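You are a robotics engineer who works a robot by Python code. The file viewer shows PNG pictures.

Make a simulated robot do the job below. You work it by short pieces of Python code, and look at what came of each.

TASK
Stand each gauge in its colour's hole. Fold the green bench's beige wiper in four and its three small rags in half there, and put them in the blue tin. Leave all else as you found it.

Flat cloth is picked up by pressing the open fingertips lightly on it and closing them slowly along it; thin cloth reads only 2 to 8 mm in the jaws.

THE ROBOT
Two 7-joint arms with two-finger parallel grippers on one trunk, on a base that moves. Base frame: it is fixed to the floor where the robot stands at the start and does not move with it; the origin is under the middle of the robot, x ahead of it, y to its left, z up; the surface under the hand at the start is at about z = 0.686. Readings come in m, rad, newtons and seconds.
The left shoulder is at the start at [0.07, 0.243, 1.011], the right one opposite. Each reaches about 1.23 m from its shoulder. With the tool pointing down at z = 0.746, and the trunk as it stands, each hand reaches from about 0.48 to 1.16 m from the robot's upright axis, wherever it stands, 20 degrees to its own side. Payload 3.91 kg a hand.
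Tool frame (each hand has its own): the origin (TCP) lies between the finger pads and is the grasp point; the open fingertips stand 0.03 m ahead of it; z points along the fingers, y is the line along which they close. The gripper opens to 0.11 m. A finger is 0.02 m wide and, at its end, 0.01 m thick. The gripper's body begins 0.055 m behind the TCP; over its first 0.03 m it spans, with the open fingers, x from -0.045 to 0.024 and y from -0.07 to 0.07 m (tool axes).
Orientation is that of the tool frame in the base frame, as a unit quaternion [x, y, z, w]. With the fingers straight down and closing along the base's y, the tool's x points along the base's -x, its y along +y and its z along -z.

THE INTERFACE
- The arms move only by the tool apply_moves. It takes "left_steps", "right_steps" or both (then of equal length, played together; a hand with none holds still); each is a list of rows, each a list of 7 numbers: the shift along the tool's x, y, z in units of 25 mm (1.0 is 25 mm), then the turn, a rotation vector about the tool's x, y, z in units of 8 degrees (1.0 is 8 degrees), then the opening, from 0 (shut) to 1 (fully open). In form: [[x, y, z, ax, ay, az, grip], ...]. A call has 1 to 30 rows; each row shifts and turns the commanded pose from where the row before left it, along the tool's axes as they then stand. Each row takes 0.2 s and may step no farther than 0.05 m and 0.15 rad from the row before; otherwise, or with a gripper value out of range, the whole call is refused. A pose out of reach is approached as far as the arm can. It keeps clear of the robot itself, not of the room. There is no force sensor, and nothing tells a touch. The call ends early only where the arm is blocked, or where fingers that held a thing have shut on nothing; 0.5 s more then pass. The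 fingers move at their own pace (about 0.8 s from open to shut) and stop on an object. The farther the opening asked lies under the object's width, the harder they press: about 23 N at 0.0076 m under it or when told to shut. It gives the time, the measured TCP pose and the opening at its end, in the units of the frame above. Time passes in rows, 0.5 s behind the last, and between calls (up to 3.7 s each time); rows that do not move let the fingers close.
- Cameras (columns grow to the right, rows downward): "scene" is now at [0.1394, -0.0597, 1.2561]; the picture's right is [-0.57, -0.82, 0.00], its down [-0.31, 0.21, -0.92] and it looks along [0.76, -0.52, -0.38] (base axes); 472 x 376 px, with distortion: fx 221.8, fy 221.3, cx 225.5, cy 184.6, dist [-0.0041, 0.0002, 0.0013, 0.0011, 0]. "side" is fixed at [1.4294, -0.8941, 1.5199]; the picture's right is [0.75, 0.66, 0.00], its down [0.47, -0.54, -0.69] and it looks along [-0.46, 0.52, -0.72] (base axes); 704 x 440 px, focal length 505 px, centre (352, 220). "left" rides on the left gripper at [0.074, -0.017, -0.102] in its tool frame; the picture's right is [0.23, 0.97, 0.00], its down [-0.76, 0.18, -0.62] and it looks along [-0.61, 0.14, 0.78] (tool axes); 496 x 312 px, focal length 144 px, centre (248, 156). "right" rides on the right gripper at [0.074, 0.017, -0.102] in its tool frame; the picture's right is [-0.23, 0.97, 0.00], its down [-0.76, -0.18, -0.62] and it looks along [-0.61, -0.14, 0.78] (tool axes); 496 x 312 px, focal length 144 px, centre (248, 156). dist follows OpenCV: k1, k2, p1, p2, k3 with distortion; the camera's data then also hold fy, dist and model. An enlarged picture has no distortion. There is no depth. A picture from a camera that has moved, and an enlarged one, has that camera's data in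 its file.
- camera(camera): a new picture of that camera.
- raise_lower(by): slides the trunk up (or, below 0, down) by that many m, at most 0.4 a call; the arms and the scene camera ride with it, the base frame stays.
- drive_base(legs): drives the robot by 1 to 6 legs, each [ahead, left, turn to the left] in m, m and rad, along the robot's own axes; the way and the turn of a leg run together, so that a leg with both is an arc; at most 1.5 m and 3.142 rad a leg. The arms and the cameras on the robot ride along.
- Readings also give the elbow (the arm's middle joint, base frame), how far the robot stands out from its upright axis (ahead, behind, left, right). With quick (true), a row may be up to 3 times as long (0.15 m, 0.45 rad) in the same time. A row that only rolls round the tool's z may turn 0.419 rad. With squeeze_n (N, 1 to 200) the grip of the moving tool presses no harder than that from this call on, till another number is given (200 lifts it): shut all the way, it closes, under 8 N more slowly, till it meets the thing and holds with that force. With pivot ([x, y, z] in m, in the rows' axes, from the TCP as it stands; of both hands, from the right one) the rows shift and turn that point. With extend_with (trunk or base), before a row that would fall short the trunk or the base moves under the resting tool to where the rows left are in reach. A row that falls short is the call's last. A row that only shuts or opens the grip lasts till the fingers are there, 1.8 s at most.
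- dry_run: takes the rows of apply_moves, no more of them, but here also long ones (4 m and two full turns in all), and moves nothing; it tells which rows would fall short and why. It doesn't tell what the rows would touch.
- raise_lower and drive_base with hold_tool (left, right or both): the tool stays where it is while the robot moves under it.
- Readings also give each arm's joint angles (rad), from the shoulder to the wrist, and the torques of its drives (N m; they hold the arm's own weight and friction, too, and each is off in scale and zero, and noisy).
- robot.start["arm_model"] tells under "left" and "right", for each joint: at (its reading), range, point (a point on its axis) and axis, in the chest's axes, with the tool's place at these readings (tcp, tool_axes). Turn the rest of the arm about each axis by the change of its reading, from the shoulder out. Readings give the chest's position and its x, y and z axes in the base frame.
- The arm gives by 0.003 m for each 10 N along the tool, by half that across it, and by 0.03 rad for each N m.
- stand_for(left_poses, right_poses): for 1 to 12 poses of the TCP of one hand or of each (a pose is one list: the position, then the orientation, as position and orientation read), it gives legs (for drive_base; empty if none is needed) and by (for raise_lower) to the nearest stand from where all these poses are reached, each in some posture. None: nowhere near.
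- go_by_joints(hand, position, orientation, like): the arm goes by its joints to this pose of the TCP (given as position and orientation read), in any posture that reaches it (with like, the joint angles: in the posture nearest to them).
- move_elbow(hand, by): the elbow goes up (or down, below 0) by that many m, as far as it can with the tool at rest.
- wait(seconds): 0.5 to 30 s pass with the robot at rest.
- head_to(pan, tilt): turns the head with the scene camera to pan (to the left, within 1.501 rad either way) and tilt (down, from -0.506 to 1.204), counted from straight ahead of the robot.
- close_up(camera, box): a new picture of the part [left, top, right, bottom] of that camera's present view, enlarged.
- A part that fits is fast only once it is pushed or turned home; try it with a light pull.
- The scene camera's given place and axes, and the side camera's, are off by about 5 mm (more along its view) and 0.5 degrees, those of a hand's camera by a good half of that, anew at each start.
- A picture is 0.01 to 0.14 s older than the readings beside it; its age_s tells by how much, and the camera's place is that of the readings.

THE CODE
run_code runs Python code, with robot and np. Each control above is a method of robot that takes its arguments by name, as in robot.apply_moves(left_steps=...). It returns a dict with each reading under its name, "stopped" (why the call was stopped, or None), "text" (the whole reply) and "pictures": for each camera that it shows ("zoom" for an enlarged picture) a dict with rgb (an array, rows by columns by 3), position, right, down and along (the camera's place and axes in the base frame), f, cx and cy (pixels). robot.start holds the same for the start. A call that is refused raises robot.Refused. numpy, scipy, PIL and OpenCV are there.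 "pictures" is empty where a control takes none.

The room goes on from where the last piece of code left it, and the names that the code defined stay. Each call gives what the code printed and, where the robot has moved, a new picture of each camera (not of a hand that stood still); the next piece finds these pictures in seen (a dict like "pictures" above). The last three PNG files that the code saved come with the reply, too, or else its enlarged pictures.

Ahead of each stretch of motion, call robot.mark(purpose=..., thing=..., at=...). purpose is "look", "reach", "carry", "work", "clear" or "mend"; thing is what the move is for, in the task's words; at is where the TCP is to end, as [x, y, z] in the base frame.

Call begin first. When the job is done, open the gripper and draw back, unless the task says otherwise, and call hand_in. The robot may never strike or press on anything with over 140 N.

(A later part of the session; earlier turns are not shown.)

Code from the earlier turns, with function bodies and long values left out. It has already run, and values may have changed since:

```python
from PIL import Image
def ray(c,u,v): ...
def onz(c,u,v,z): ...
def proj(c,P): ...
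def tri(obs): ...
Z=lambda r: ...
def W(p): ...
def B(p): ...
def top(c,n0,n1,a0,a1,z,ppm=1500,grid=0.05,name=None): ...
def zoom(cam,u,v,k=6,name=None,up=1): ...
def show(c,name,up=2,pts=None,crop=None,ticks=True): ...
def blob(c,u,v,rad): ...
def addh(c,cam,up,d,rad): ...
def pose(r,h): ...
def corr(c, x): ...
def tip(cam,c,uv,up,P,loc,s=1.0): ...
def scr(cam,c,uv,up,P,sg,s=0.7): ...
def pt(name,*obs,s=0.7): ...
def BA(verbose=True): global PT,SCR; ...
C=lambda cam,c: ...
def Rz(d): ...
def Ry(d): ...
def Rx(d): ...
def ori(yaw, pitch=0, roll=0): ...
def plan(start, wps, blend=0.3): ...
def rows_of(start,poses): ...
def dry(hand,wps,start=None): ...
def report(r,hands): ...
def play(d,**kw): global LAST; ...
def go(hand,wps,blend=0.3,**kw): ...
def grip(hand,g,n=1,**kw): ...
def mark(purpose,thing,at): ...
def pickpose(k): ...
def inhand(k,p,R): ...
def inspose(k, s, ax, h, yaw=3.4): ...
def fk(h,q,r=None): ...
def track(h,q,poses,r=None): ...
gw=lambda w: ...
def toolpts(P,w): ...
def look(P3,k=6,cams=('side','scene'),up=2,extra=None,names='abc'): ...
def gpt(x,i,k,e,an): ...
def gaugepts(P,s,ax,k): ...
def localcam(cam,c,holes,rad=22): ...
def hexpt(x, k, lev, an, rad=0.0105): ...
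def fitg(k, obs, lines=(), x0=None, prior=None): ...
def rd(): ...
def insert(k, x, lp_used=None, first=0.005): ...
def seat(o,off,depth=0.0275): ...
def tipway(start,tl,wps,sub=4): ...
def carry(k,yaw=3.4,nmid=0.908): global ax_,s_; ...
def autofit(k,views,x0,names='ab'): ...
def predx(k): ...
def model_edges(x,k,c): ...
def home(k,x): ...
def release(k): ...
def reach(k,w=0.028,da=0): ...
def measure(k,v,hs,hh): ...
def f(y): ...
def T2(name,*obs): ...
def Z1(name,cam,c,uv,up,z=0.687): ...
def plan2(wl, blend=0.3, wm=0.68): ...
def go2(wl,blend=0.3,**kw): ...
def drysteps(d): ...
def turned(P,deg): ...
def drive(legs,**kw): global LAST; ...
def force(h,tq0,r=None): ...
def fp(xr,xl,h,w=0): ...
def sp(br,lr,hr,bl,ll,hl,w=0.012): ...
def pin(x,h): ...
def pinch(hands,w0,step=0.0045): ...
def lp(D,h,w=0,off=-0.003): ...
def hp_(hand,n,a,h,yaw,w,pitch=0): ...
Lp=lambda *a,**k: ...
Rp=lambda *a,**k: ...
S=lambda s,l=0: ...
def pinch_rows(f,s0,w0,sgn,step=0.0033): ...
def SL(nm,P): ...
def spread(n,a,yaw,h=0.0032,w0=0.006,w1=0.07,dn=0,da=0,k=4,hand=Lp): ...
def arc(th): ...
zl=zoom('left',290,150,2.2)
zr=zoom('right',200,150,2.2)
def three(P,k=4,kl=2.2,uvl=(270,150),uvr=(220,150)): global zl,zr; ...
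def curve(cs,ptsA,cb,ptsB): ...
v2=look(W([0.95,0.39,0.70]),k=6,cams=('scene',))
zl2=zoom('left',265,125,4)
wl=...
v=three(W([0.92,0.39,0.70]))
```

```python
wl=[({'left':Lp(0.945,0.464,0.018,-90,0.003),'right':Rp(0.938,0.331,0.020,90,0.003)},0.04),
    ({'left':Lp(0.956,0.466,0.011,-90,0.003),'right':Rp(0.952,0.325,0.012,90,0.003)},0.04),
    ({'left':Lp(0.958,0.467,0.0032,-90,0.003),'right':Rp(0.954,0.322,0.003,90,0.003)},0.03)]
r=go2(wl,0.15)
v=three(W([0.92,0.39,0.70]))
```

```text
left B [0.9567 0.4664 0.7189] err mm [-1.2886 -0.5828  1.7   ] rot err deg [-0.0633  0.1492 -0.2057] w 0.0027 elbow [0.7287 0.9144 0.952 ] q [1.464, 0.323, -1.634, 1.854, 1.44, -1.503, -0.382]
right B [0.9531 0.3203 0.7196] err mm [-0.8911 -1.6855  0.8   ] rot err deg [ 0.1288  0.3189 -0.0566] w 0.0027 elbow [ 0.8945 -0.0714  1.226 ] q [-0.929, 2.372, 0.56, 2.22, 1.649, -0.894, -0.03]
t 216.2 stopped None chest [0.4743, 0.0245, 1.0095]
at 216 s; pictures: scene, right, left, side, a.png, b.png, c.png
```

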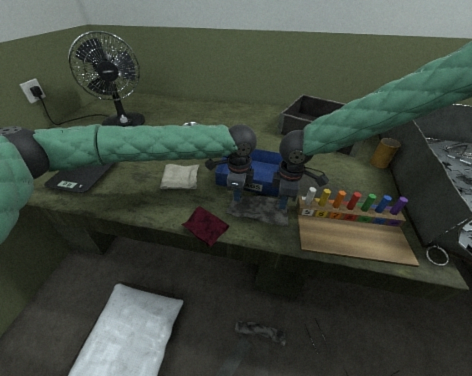

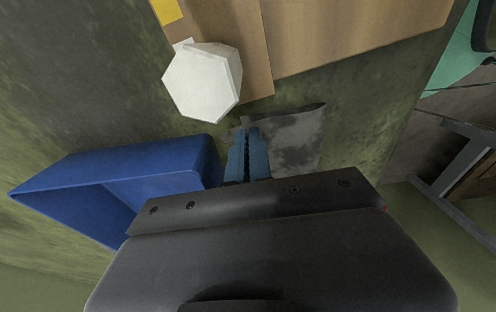

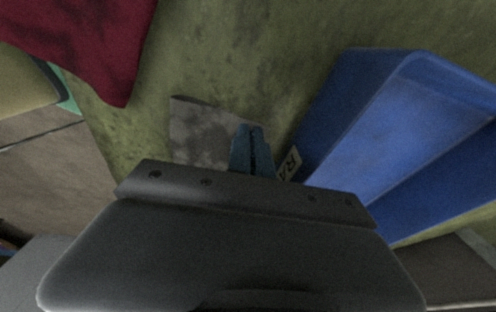

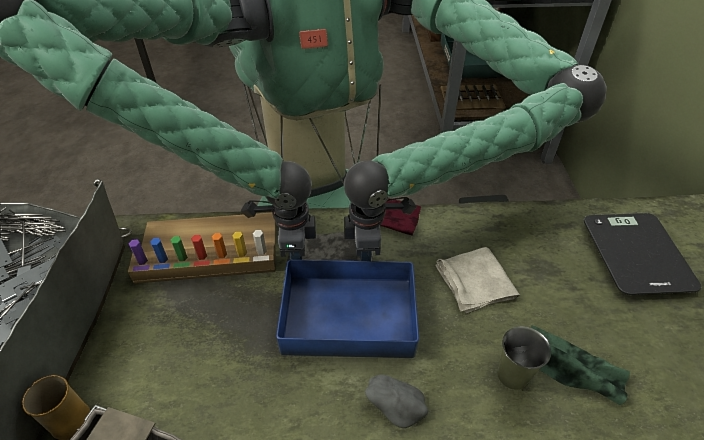

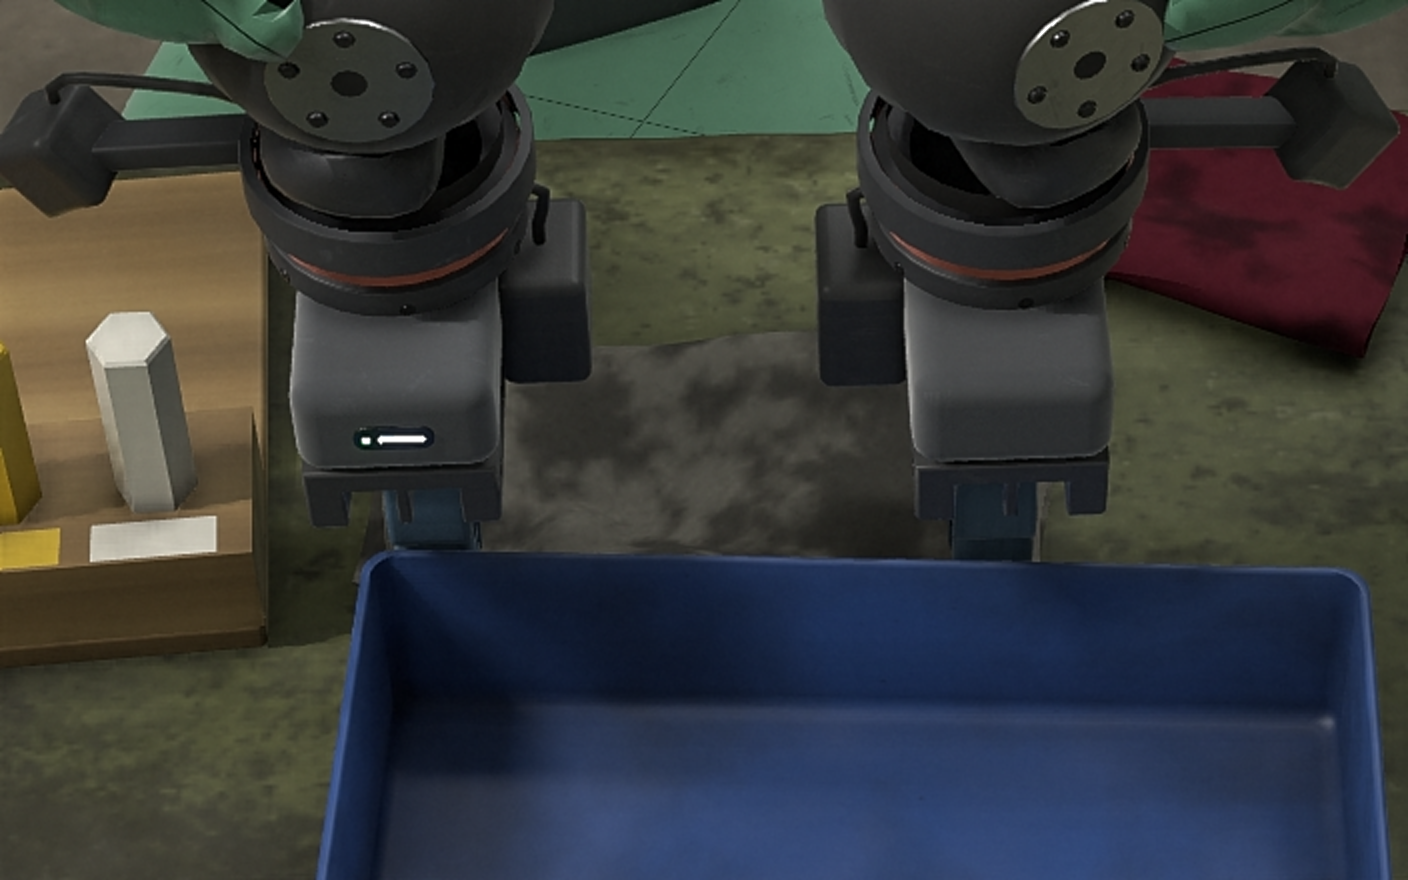

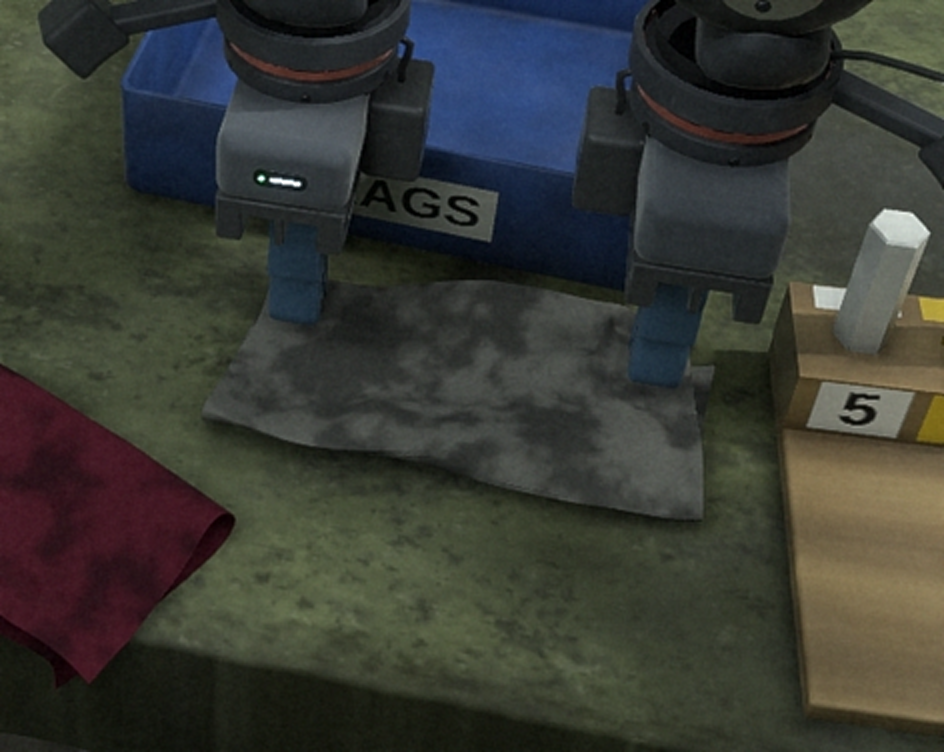

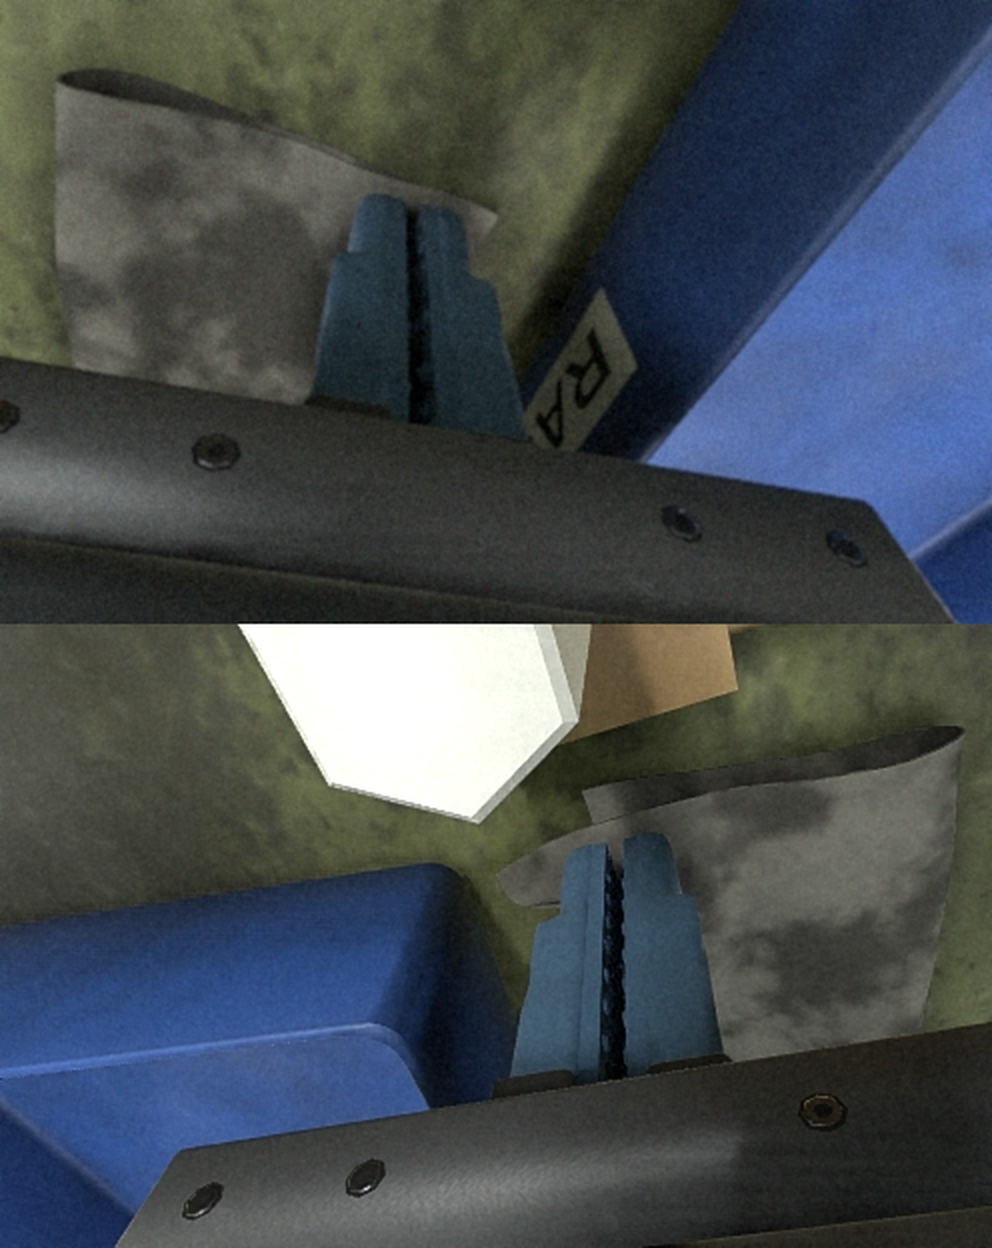

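```python
print(Z1('topR','right',zr,(497,877-624),2,0.692),Z1('FR','right',zr,(583,791-624),2,0.694),Z1('topL','left',zl,(497,215),2,0.692))
mark('clear','grey rag',Lp(0.97,0.50,0.09,-80,0.003)[0])
wl=[({'left':Lp(0.958,0.467,0.02,-90,0.003),'right':Rp(0.954,0.322,0.02,90,0.003)},0.08),
    ({'left':Lp(0.96,0.48,0.09,-85,0.003),'right':Rp(0.945,0.315,0.09,90,0.003)},0.15)]
r=go2(wl,0.25)
v=three(W([0.92,0.39,0.70]),kl=2.5,uvl=(240,160),uvr=(255,160))
```

```text
topR [0.9818 0.3113 0.692 ]
FR [0.9557 0.2944 0.694 ]
topL [0.9754 0.48   0.692 ]
[0.9818 0.3113 0.692 ] [0.9557 0.2944 0.694 ] [0.9754 0.48   0.692 ]
left B [0.9599 0.4802 0.8043] err mm [-0.1344  0.1922  0.3   ] rot err deg [-0.108   0.0382  0.0301] w 0.0027 elbow [0.725  0.9264 1.001 ] q [1.552, 0.346, -1.567, 1.871, 1.546, -1.569, -0.307]
right B [0.9445 0.3135 0.8056] err mm [-0.5419 -1.4843 -0.2   ] rot err deg [ 0.1288  0.3189 -0.0566] w 0.0027 elbow [ 0.8548 -0.1095  1.26  ] q [-0.782, 2.314, 0.595, 2.264, 1.784, -1.009, -0.101]
t 217.6 stopped None chest [0.4743, 0.0244, 1.0104]
at 218 s; pictures: scene, right, left, side, a.png, b.png, c.png
```

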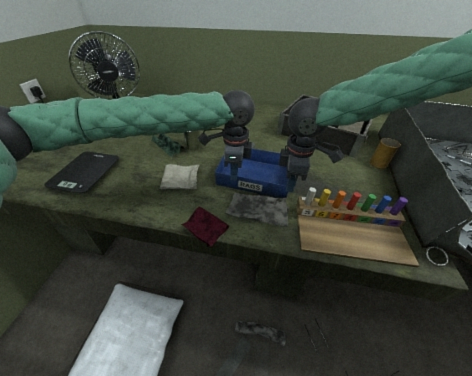

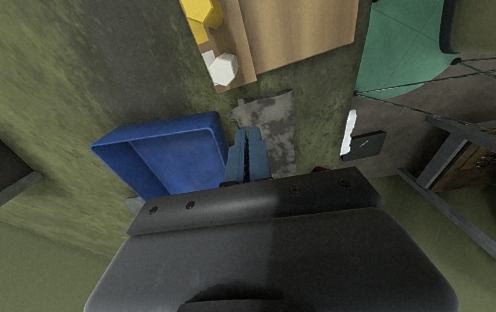

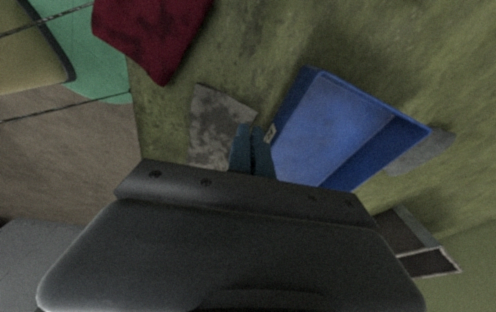

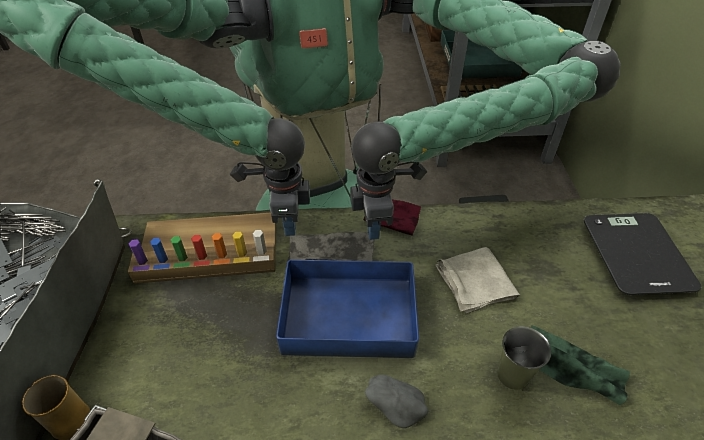

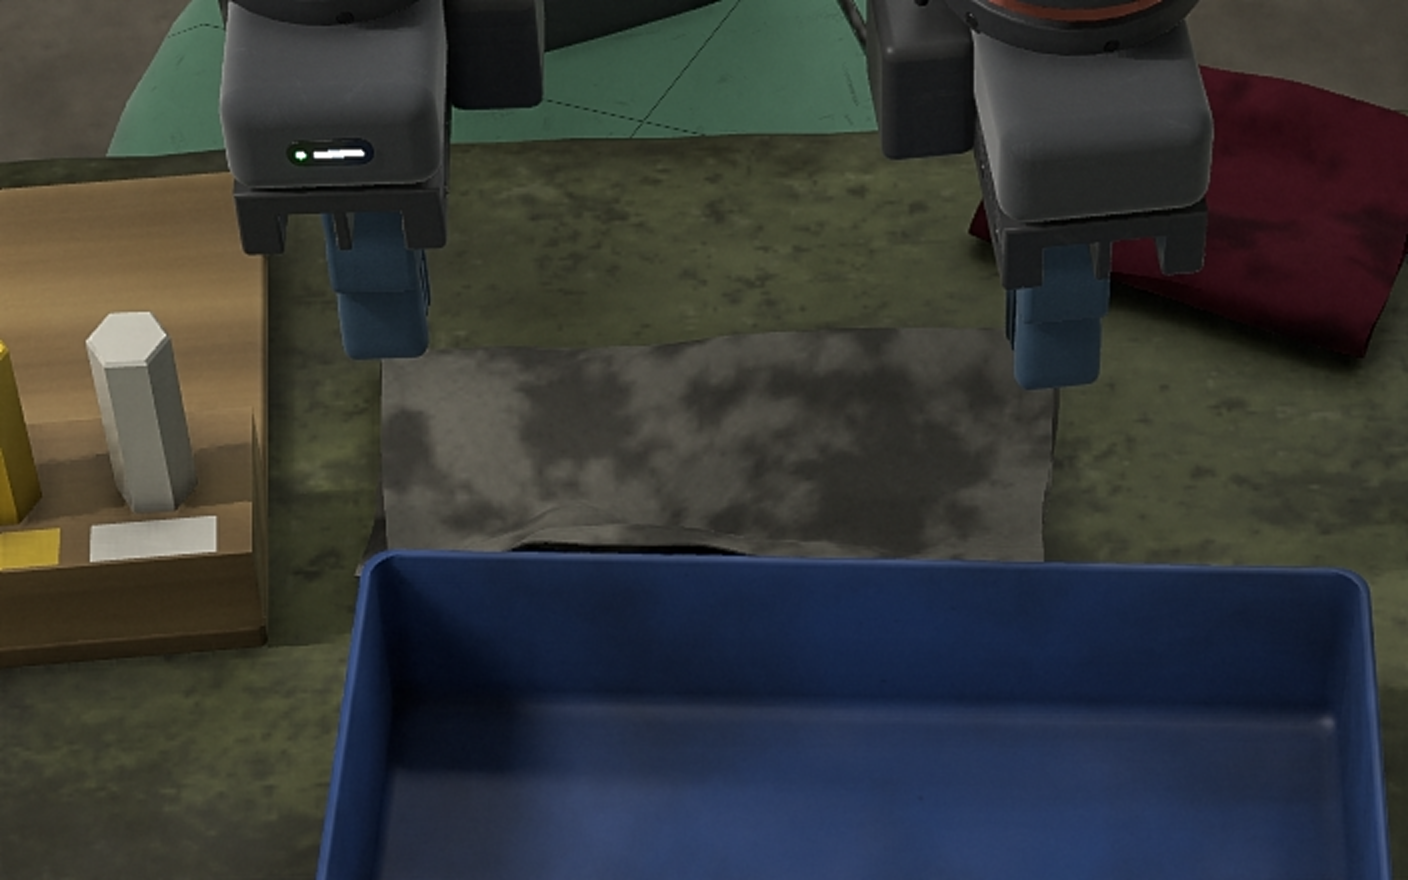

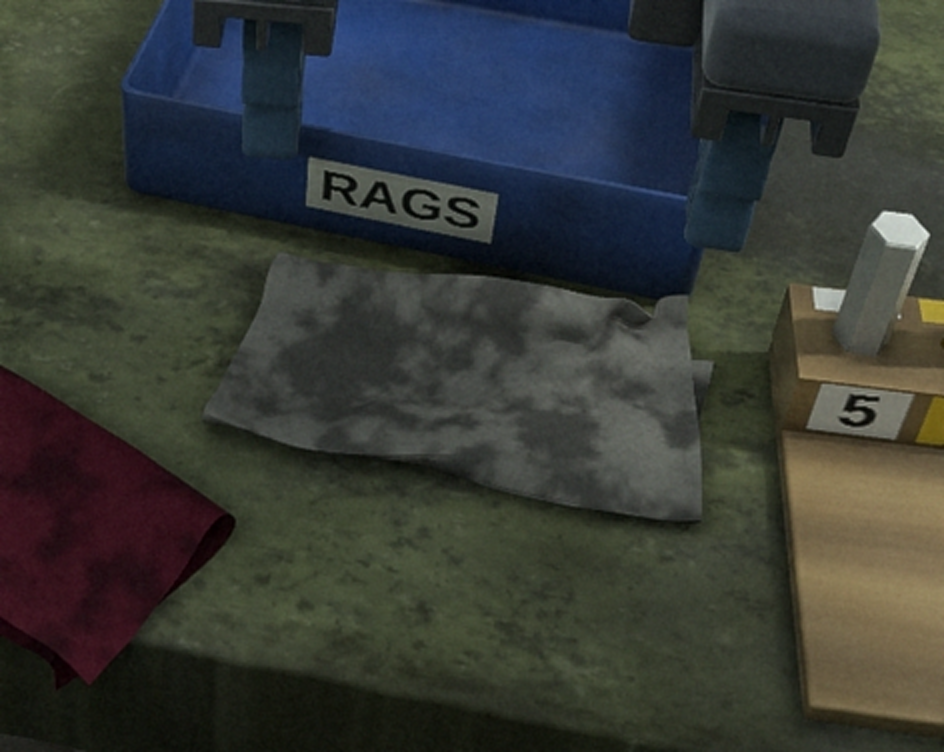

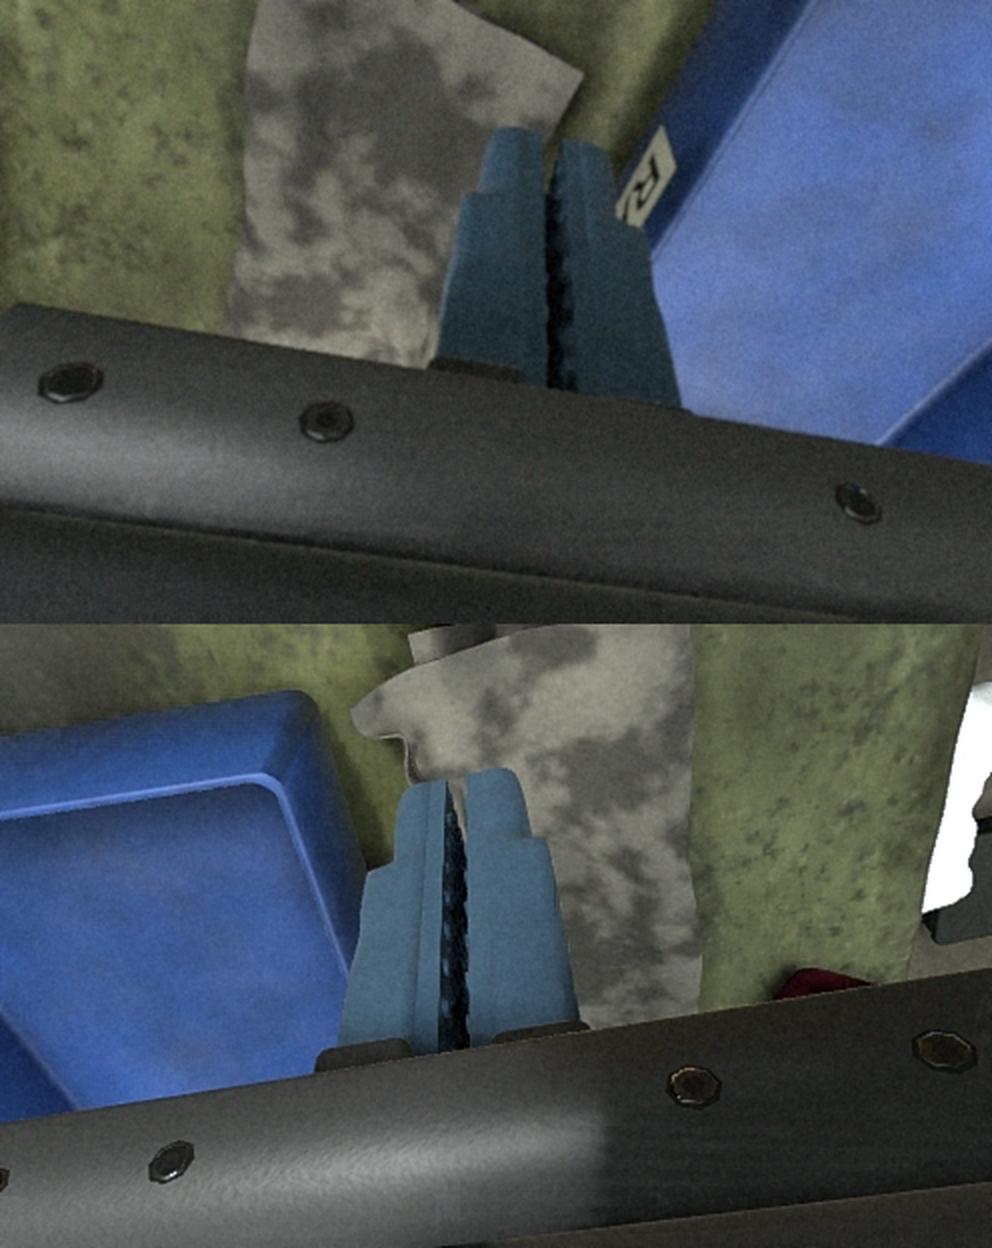

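```python
T2('grey topR',('right',zr,(352,712-624),2),('scene',v['scene'],(688,297),2))
T2('grey lowR',('right',zr,(408,635-624),2),('scene',v['scene'],(713,363),2))
T2('grey topL',('left',zl,(583,75),2),('scene',v['scene'],(276,256),2))
Z1('creaseR','scene',v['scene'],(701,518),2,0.69);Z1('creaseL','scene',v['scene'],(204,415),2,0.69)
v=look(W([1.19,0.81,0.70]),k=4)
ims=[top(C(cam,v[cam]),1.03,1.35,0.63,0.98,0.69,2000,0.05) for cam in ['scene','side']]
Image.fromarray(np.clip(np.hstack(ims)*1.6,0,255).astype(np.uint8)).save('c.png')
```

```text
grey topR [0.9773 0.311  0.7057] 0.2
grey lowR [0.9572 0.2979 0.691 ] 0.3
grey topL [0.9742 0.4782 0.6968] 1.2
creaseR [0.8793 0.3017 0.69  ]
creaseL [0.8875 0.4911 0.69  ]
at 218 s; pictures: a.png, b.png, c.png
```

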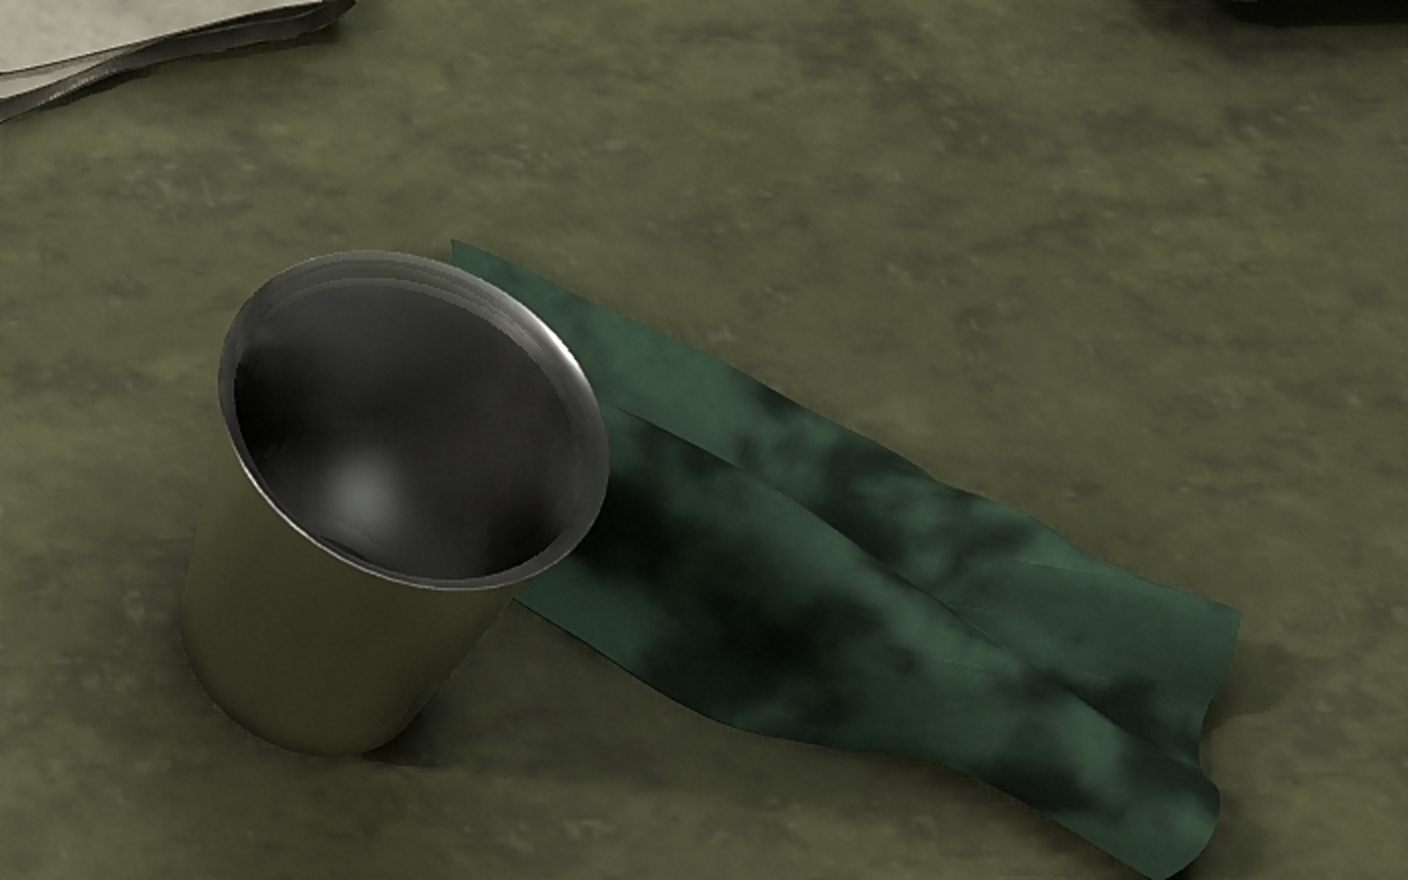

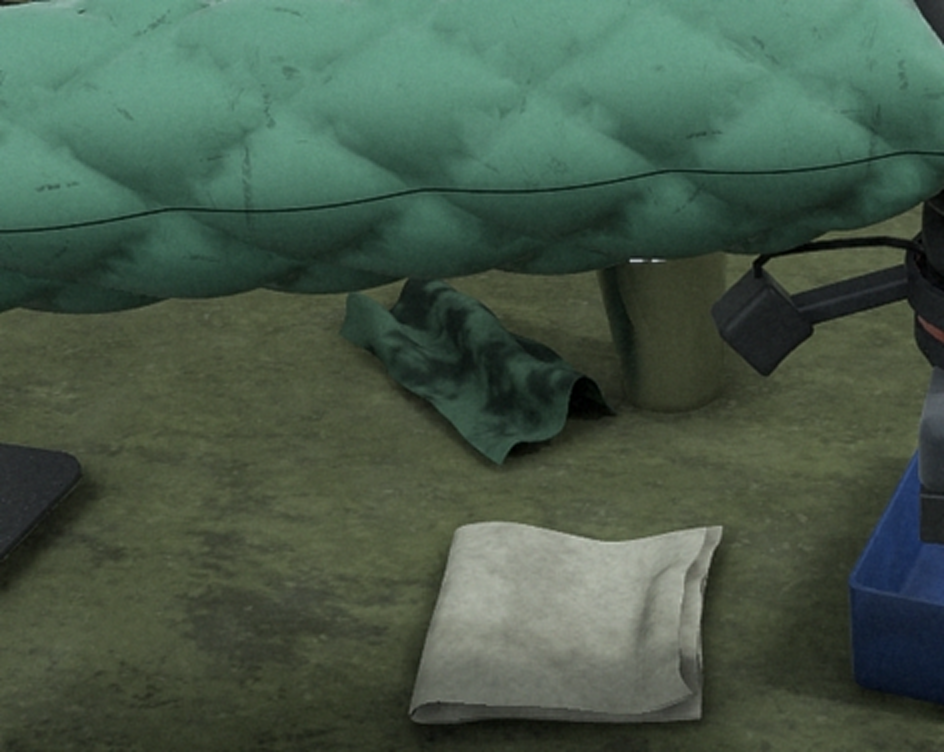

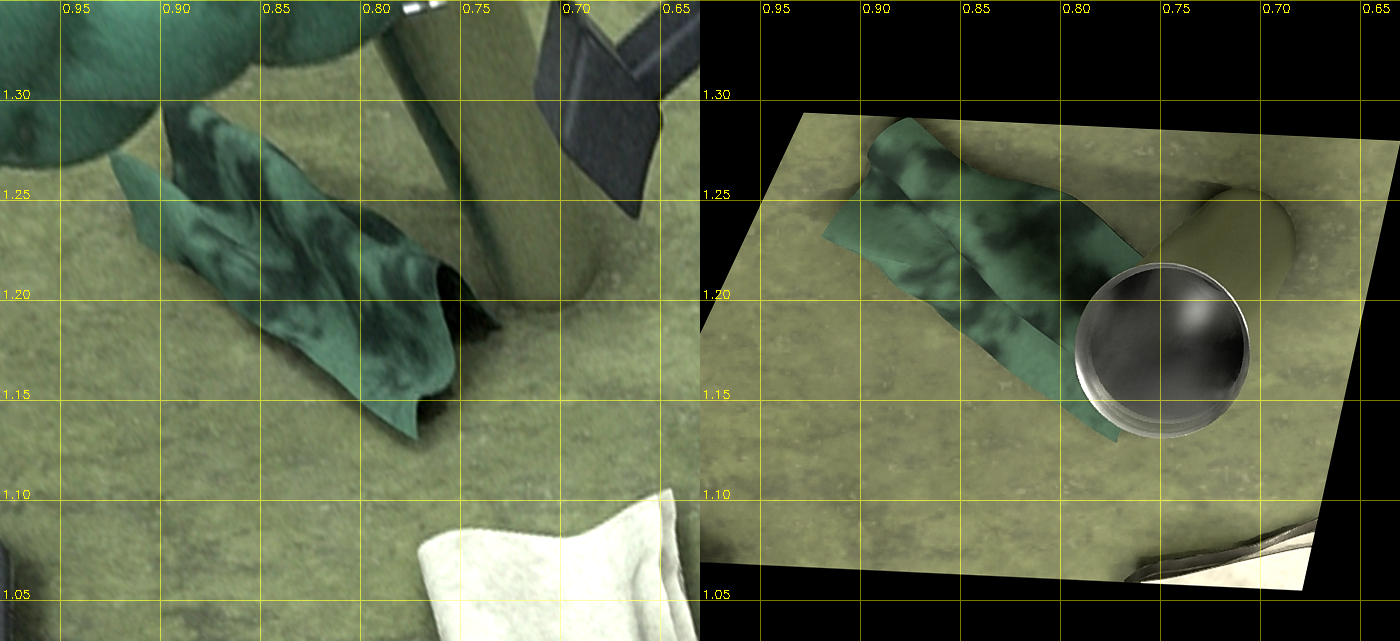

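```python
curve(('side',v['side']),[(620,408),(740,468),(850,540),(950,607),(1080,695),(1190,765)],('scene',v['scene']),[(412,279),(440,280),(480,303),(515,337),(555,357),(583,378)])
T2('farL',('side',v['side'],(1241,612),2),('scene',v['scene'],(341,332),2))
T2('farL2',('side',v['side'],(1241,612),2),('scene',v['scene'],(350,293),2))
T2('nearL',('side',v['side'],(453,240),2),('scene',v['scene'],(501,463),2))
Z1('nearR','scene',v['scene'],(616,414),2,0.688)
sc=robot.camera(camera='scene')['pictures']['scene']
z=zoom('scene',110,80,3,'a.png',2)
Cc=C('scene',sc);print('cam',B(Cc['position']))
for nm,uv in [('cage c',(105,66)),('cage r',(139,70)),('cage l',(70,62)),('cage b',(110,101))]:
    for zz in (0.85,0.9,0.95,1.0,1.05): print(nm,B(onz(Cc,*uv,zz)))
print('fan base',B(onz(Cc,123,122,0.70)))
```

```text
(620, 408) [1.1946 0.7813 0.7245] 0.0
(740, 468) [1.2109 0.8023 0.7255] 0.1
(850, 540) [1.2283 0.8209 0.724 ] 0.2
(950, 607) [1.2427 0.8388 0.72  ] 0.2
(1080, 695) [1.2607 0.8623 0.7135] 0.1
(1190, 765) [1.2734 0.8841 0.705 ] 1.0
farL [1.2338 0.9151 0.6903] 3.5
farL2 [1.2423 0.9062 0.7101] 0.6
nearL [1.1302 0.7713 0.6914] 0.3
nearR [1.1903 0.731  0.688 ]
cam [0.449  0.3956 1.2197]
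cage c [1.7191 1.4174 0.85  ]
cage c [1.5473 1.2791 0.9   ]
cage c [1.3755 1.1409 0.95  ]
cage c [1.2037 1.0027 1.    ]
cage c [1.0319 0.8645 1.05  ]
cage r [1.6868 1.1756 0.85  ]
cage r [1.5194 1.0701 0.9   ]
cage r [1.352  0.9646 0.95  ]
cage r [1.1845 0.8591 1.    ]
cage r [1.0171 0.7536 1.05  ]
cage l [1.7542 1.6914 0.85  ]
cage l [1.5776 1.5161 0.9   ]
cage l [1.4011 1.3408 0.95  ]
cage l [1.2245 1.1656 1.    ]
cage l [1.048  0.9903 1.05  ]
cage b [1.2489 1.0708 0.85  ]
cage b [1.1407 0.9795 0.9   ]
cage b [1.0325 0.8881 0.95  ]
cage b [0.9243 0.7968 1.    ]
cage b [0.8161 0.7055 1.05  ]
fan base [1.348  1.1214 0.7   ]
at 218 s; pictures: a.png
```

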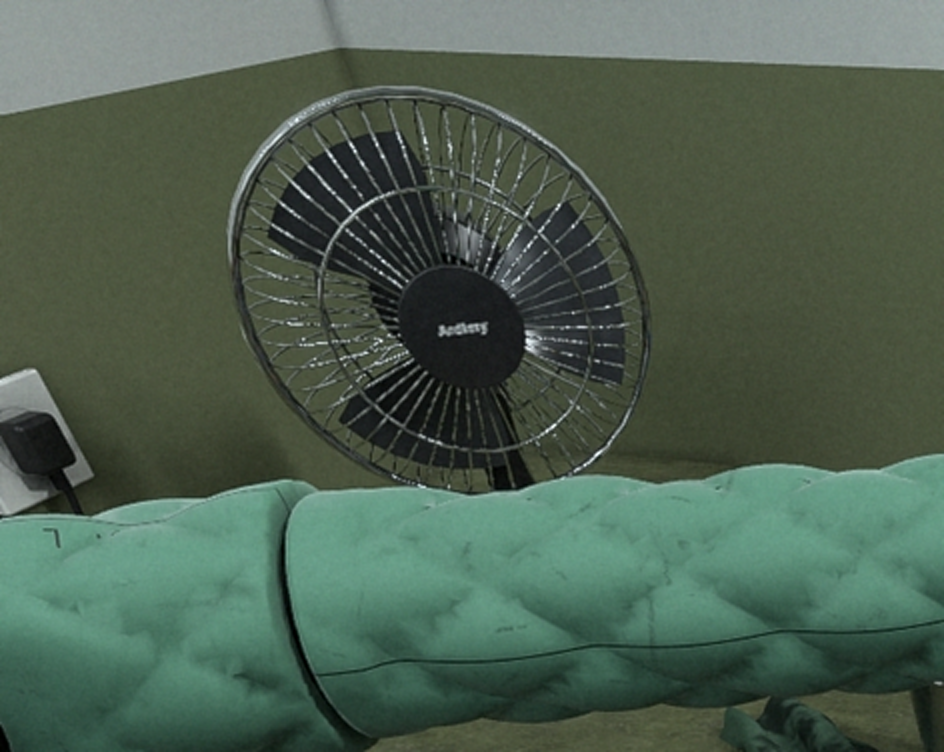

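```python
az=53;O=np.array([1.245,0.842]);us=np.array([np.cos(np.radians(az)),np.sin(np.radians(az))]);ul=np.array([-us[1],us[0]])
Y=az-180
wl=[({'left':Lp(1.13,0.72,0.12,-108,0.006)},0.22),({'left':Lp(*S(0,0),0.075,Y,0.006)},0.2),({'left':Lp(*S(0,0),0.04,Y,0.006)},0.1),
    ({'left':Lp(*S(0,0.008),0.02,Y,0.006)},0.06),({'left':Lp(*S(0,0.018),0.0032,Y,0.006)},0.04),({'left':Lp(*S(-0.004,0.068),0.0032,Y,0.006)},0.06)]
p=plan2(wl,0.3)['left']
p+=spread(*S(-0.004,0.068),Y,dn=ul[0]*0.004,da=ul[1]*0.004,w1=0.066)
p+=[Lp(*S(-0.0045,0.0725),0.0034,Y,0.066)]
r=drysteps({'left':p[:30]});print(len(p))
if 'every row' in r['text']:
    mark('work','green rag',p[-1][0])
    r=play({'left':p})
    r=go2([({'left':Lp(*S(-0.008,0.072),0.035,Y,0.066)},0.1),({'left':Lp(*S(-0.03,0.068),0.06,Y,0.03)},0.12)])
    v=look(W([1.16,0.85,0.70]),k=4)
    ims=[top(C(cam,v[cam]),1.0,1.32,0.66,1.01,0.69,2000,0.05) for cam in ['scene','side']]
    Image.fromarray(np.clip(np.hstack(ims)*1.6,0,255).astype(np.uint8)).save('c.png')
```

```text
every row is in reach
27
left B [1.184  0.8813 0.7184] err mm [-0.4084 -0.7619  1.    ] rot err deg [ 0.0127 -0.1616 -0.119 ] w 0.0653 elbow [0.6853 0.9717 0.961 ] q [1.471, 0.457, -1.571, 1.063, 1.508, -1.478, -1.957]
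t 224.0 stopped None chest [0.4752, 0.0253, 1.0102]
left B [1.1713 0.8586 0.7732] err mm [-1.3443 -0.3287 -0.8   ] rot err deg [ 0.0872 -0.0744 -0.119 ] w 0.0297 elbow [0.6773 0.9821 0.989 ] q [1.525, 0.482, -1.564, 1.159, 1.532, -1.534, -1.888]
t 225.2 stopped None chest [0.4756, 0.0253, 1.0106]
at 225 s; pictures: scene, left, side, a.png, b.png, c.png
```

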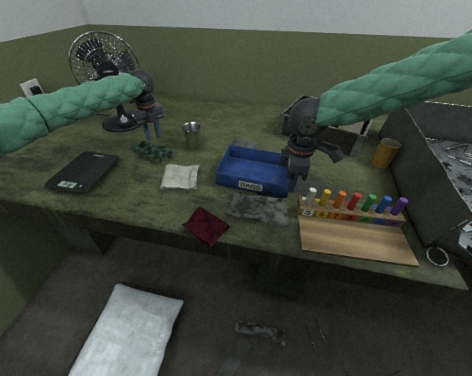

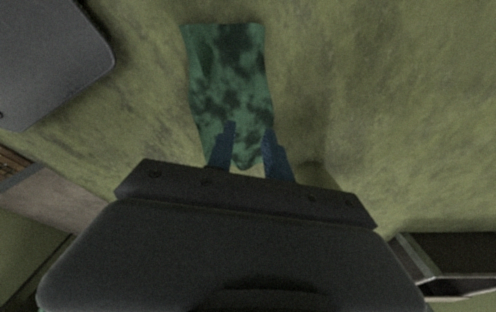

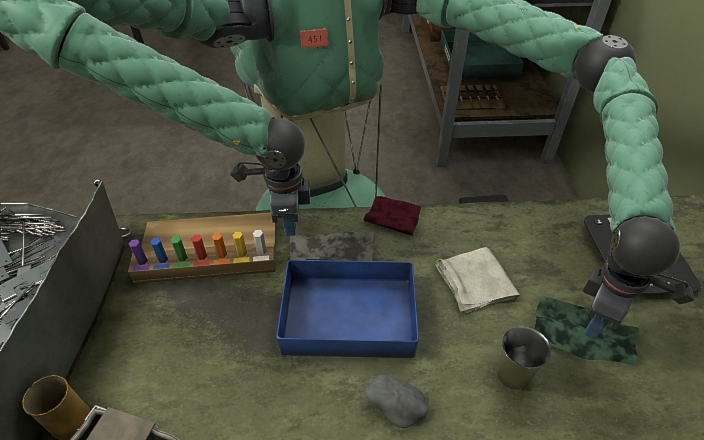

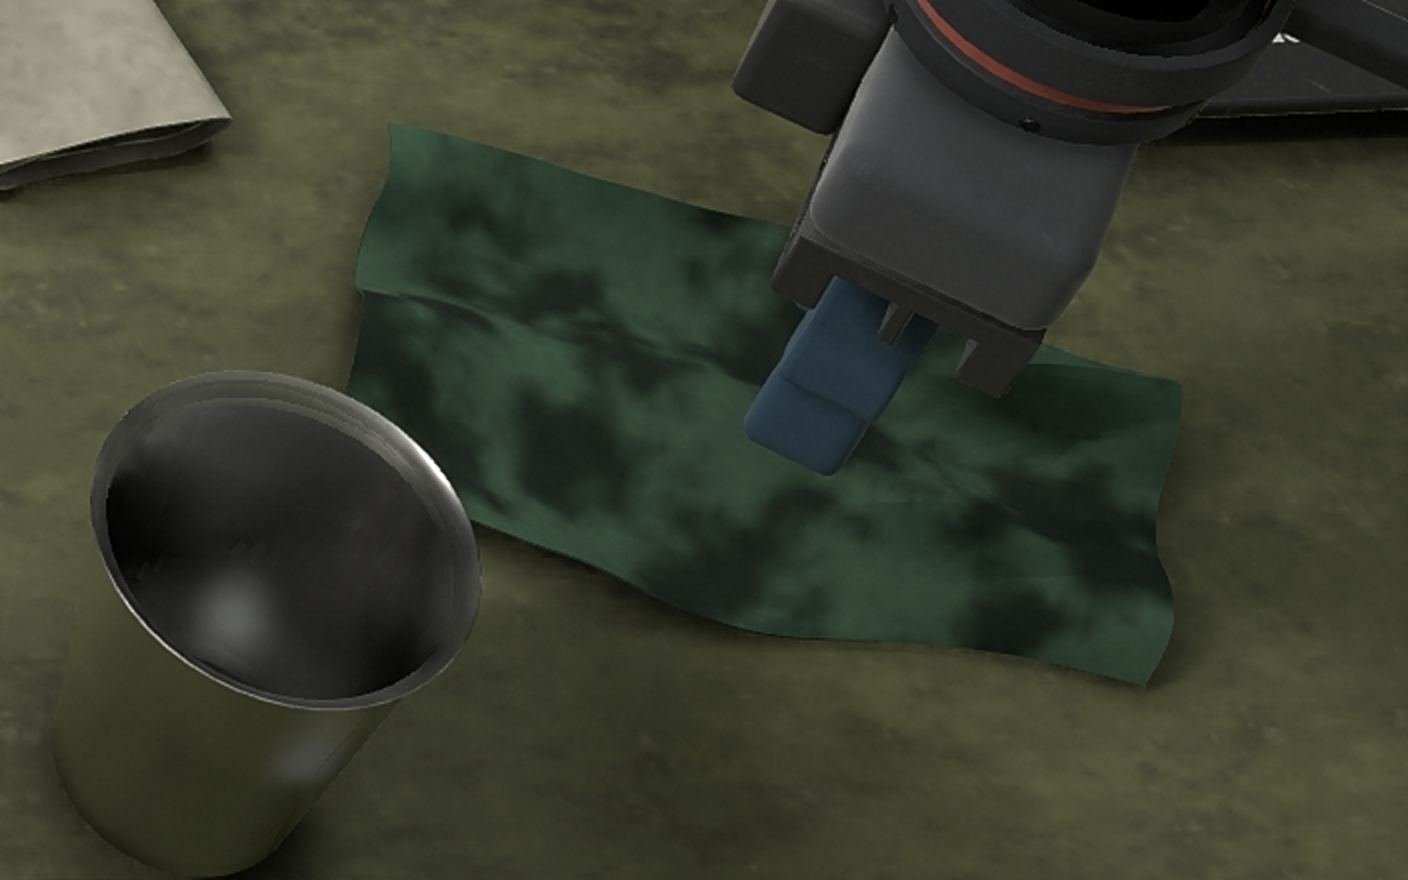

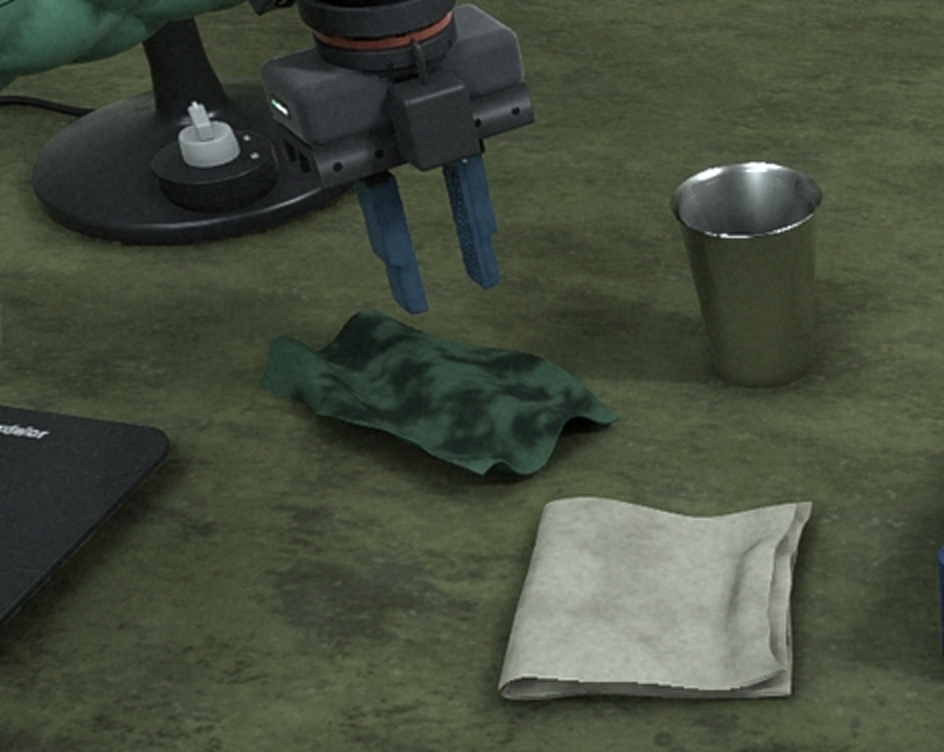

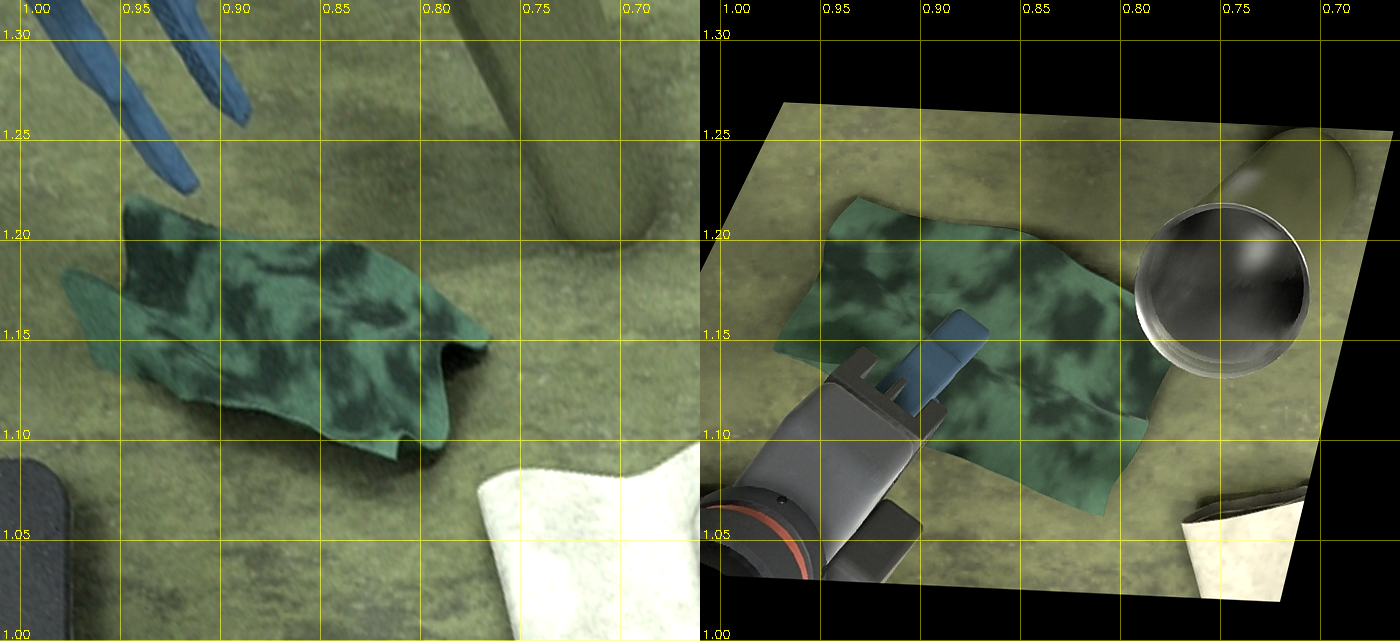

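```python
zl=zoom('left',228,95,2);Image.fromarray(np.clip(zl['rgb']*2.0,0,255).astype(np.uint8)).resize((1488,936),Image.LANCZOS).save('a.png')
T2('nearL',('side',v['side'],(390,124),2),('scene',v['scene'],(484,474),2))
T2('farL top',('side',v['side'],(1182,385),2),('scene',v['scene'],(275,337),2))
T2('farR',('side',v['side'],(1147,685),2),('scene',v['scene'],(372,310),2))
Z1('nearR','scene',v['scene'],(620,420),2,0.688);Z1('farL tip','scene',v['scene'],(262,384),2,0.688)
T2('near crest',('side',v['side'],(362,292),2),('scene',v['scene'],(574,416),2))
v6=look(W([1.15,0.865,0.70]),k=7,cams=('side','scene'),names='bc')
for cam,nm in (('side','b'),('scene','c')): Image.fromarray(np.clip(v6[cam]['rgb']*2.0,0,255).astype(np.uint8)).resize(tuple(2*x for x in v6[cam]['rgb'].shape[1::-1]),Image.LANCZOS).save(nm+'.png')
Image.fromarray(np.clip(zl['rgb']*2.0,0,255).astype(np.uint8)).resize((1488,936),Image.LANCZOS).save('a.png')
```

```text
nearL [1.0731 0.8007 0.7053] 0.5
farL top [1.1575 0.9599 0.7094] 0.8
farR [1.2195 0.9364 0.6897] 3.7
nearR [1.1535 0.7648 0.688 ]
farL tip [1.1426 0.9648 0.688 ]
near crest [1.1239 0.7759 0.7096] 1.8
at 225 s; pictures: b.png, c.png, a.png
```

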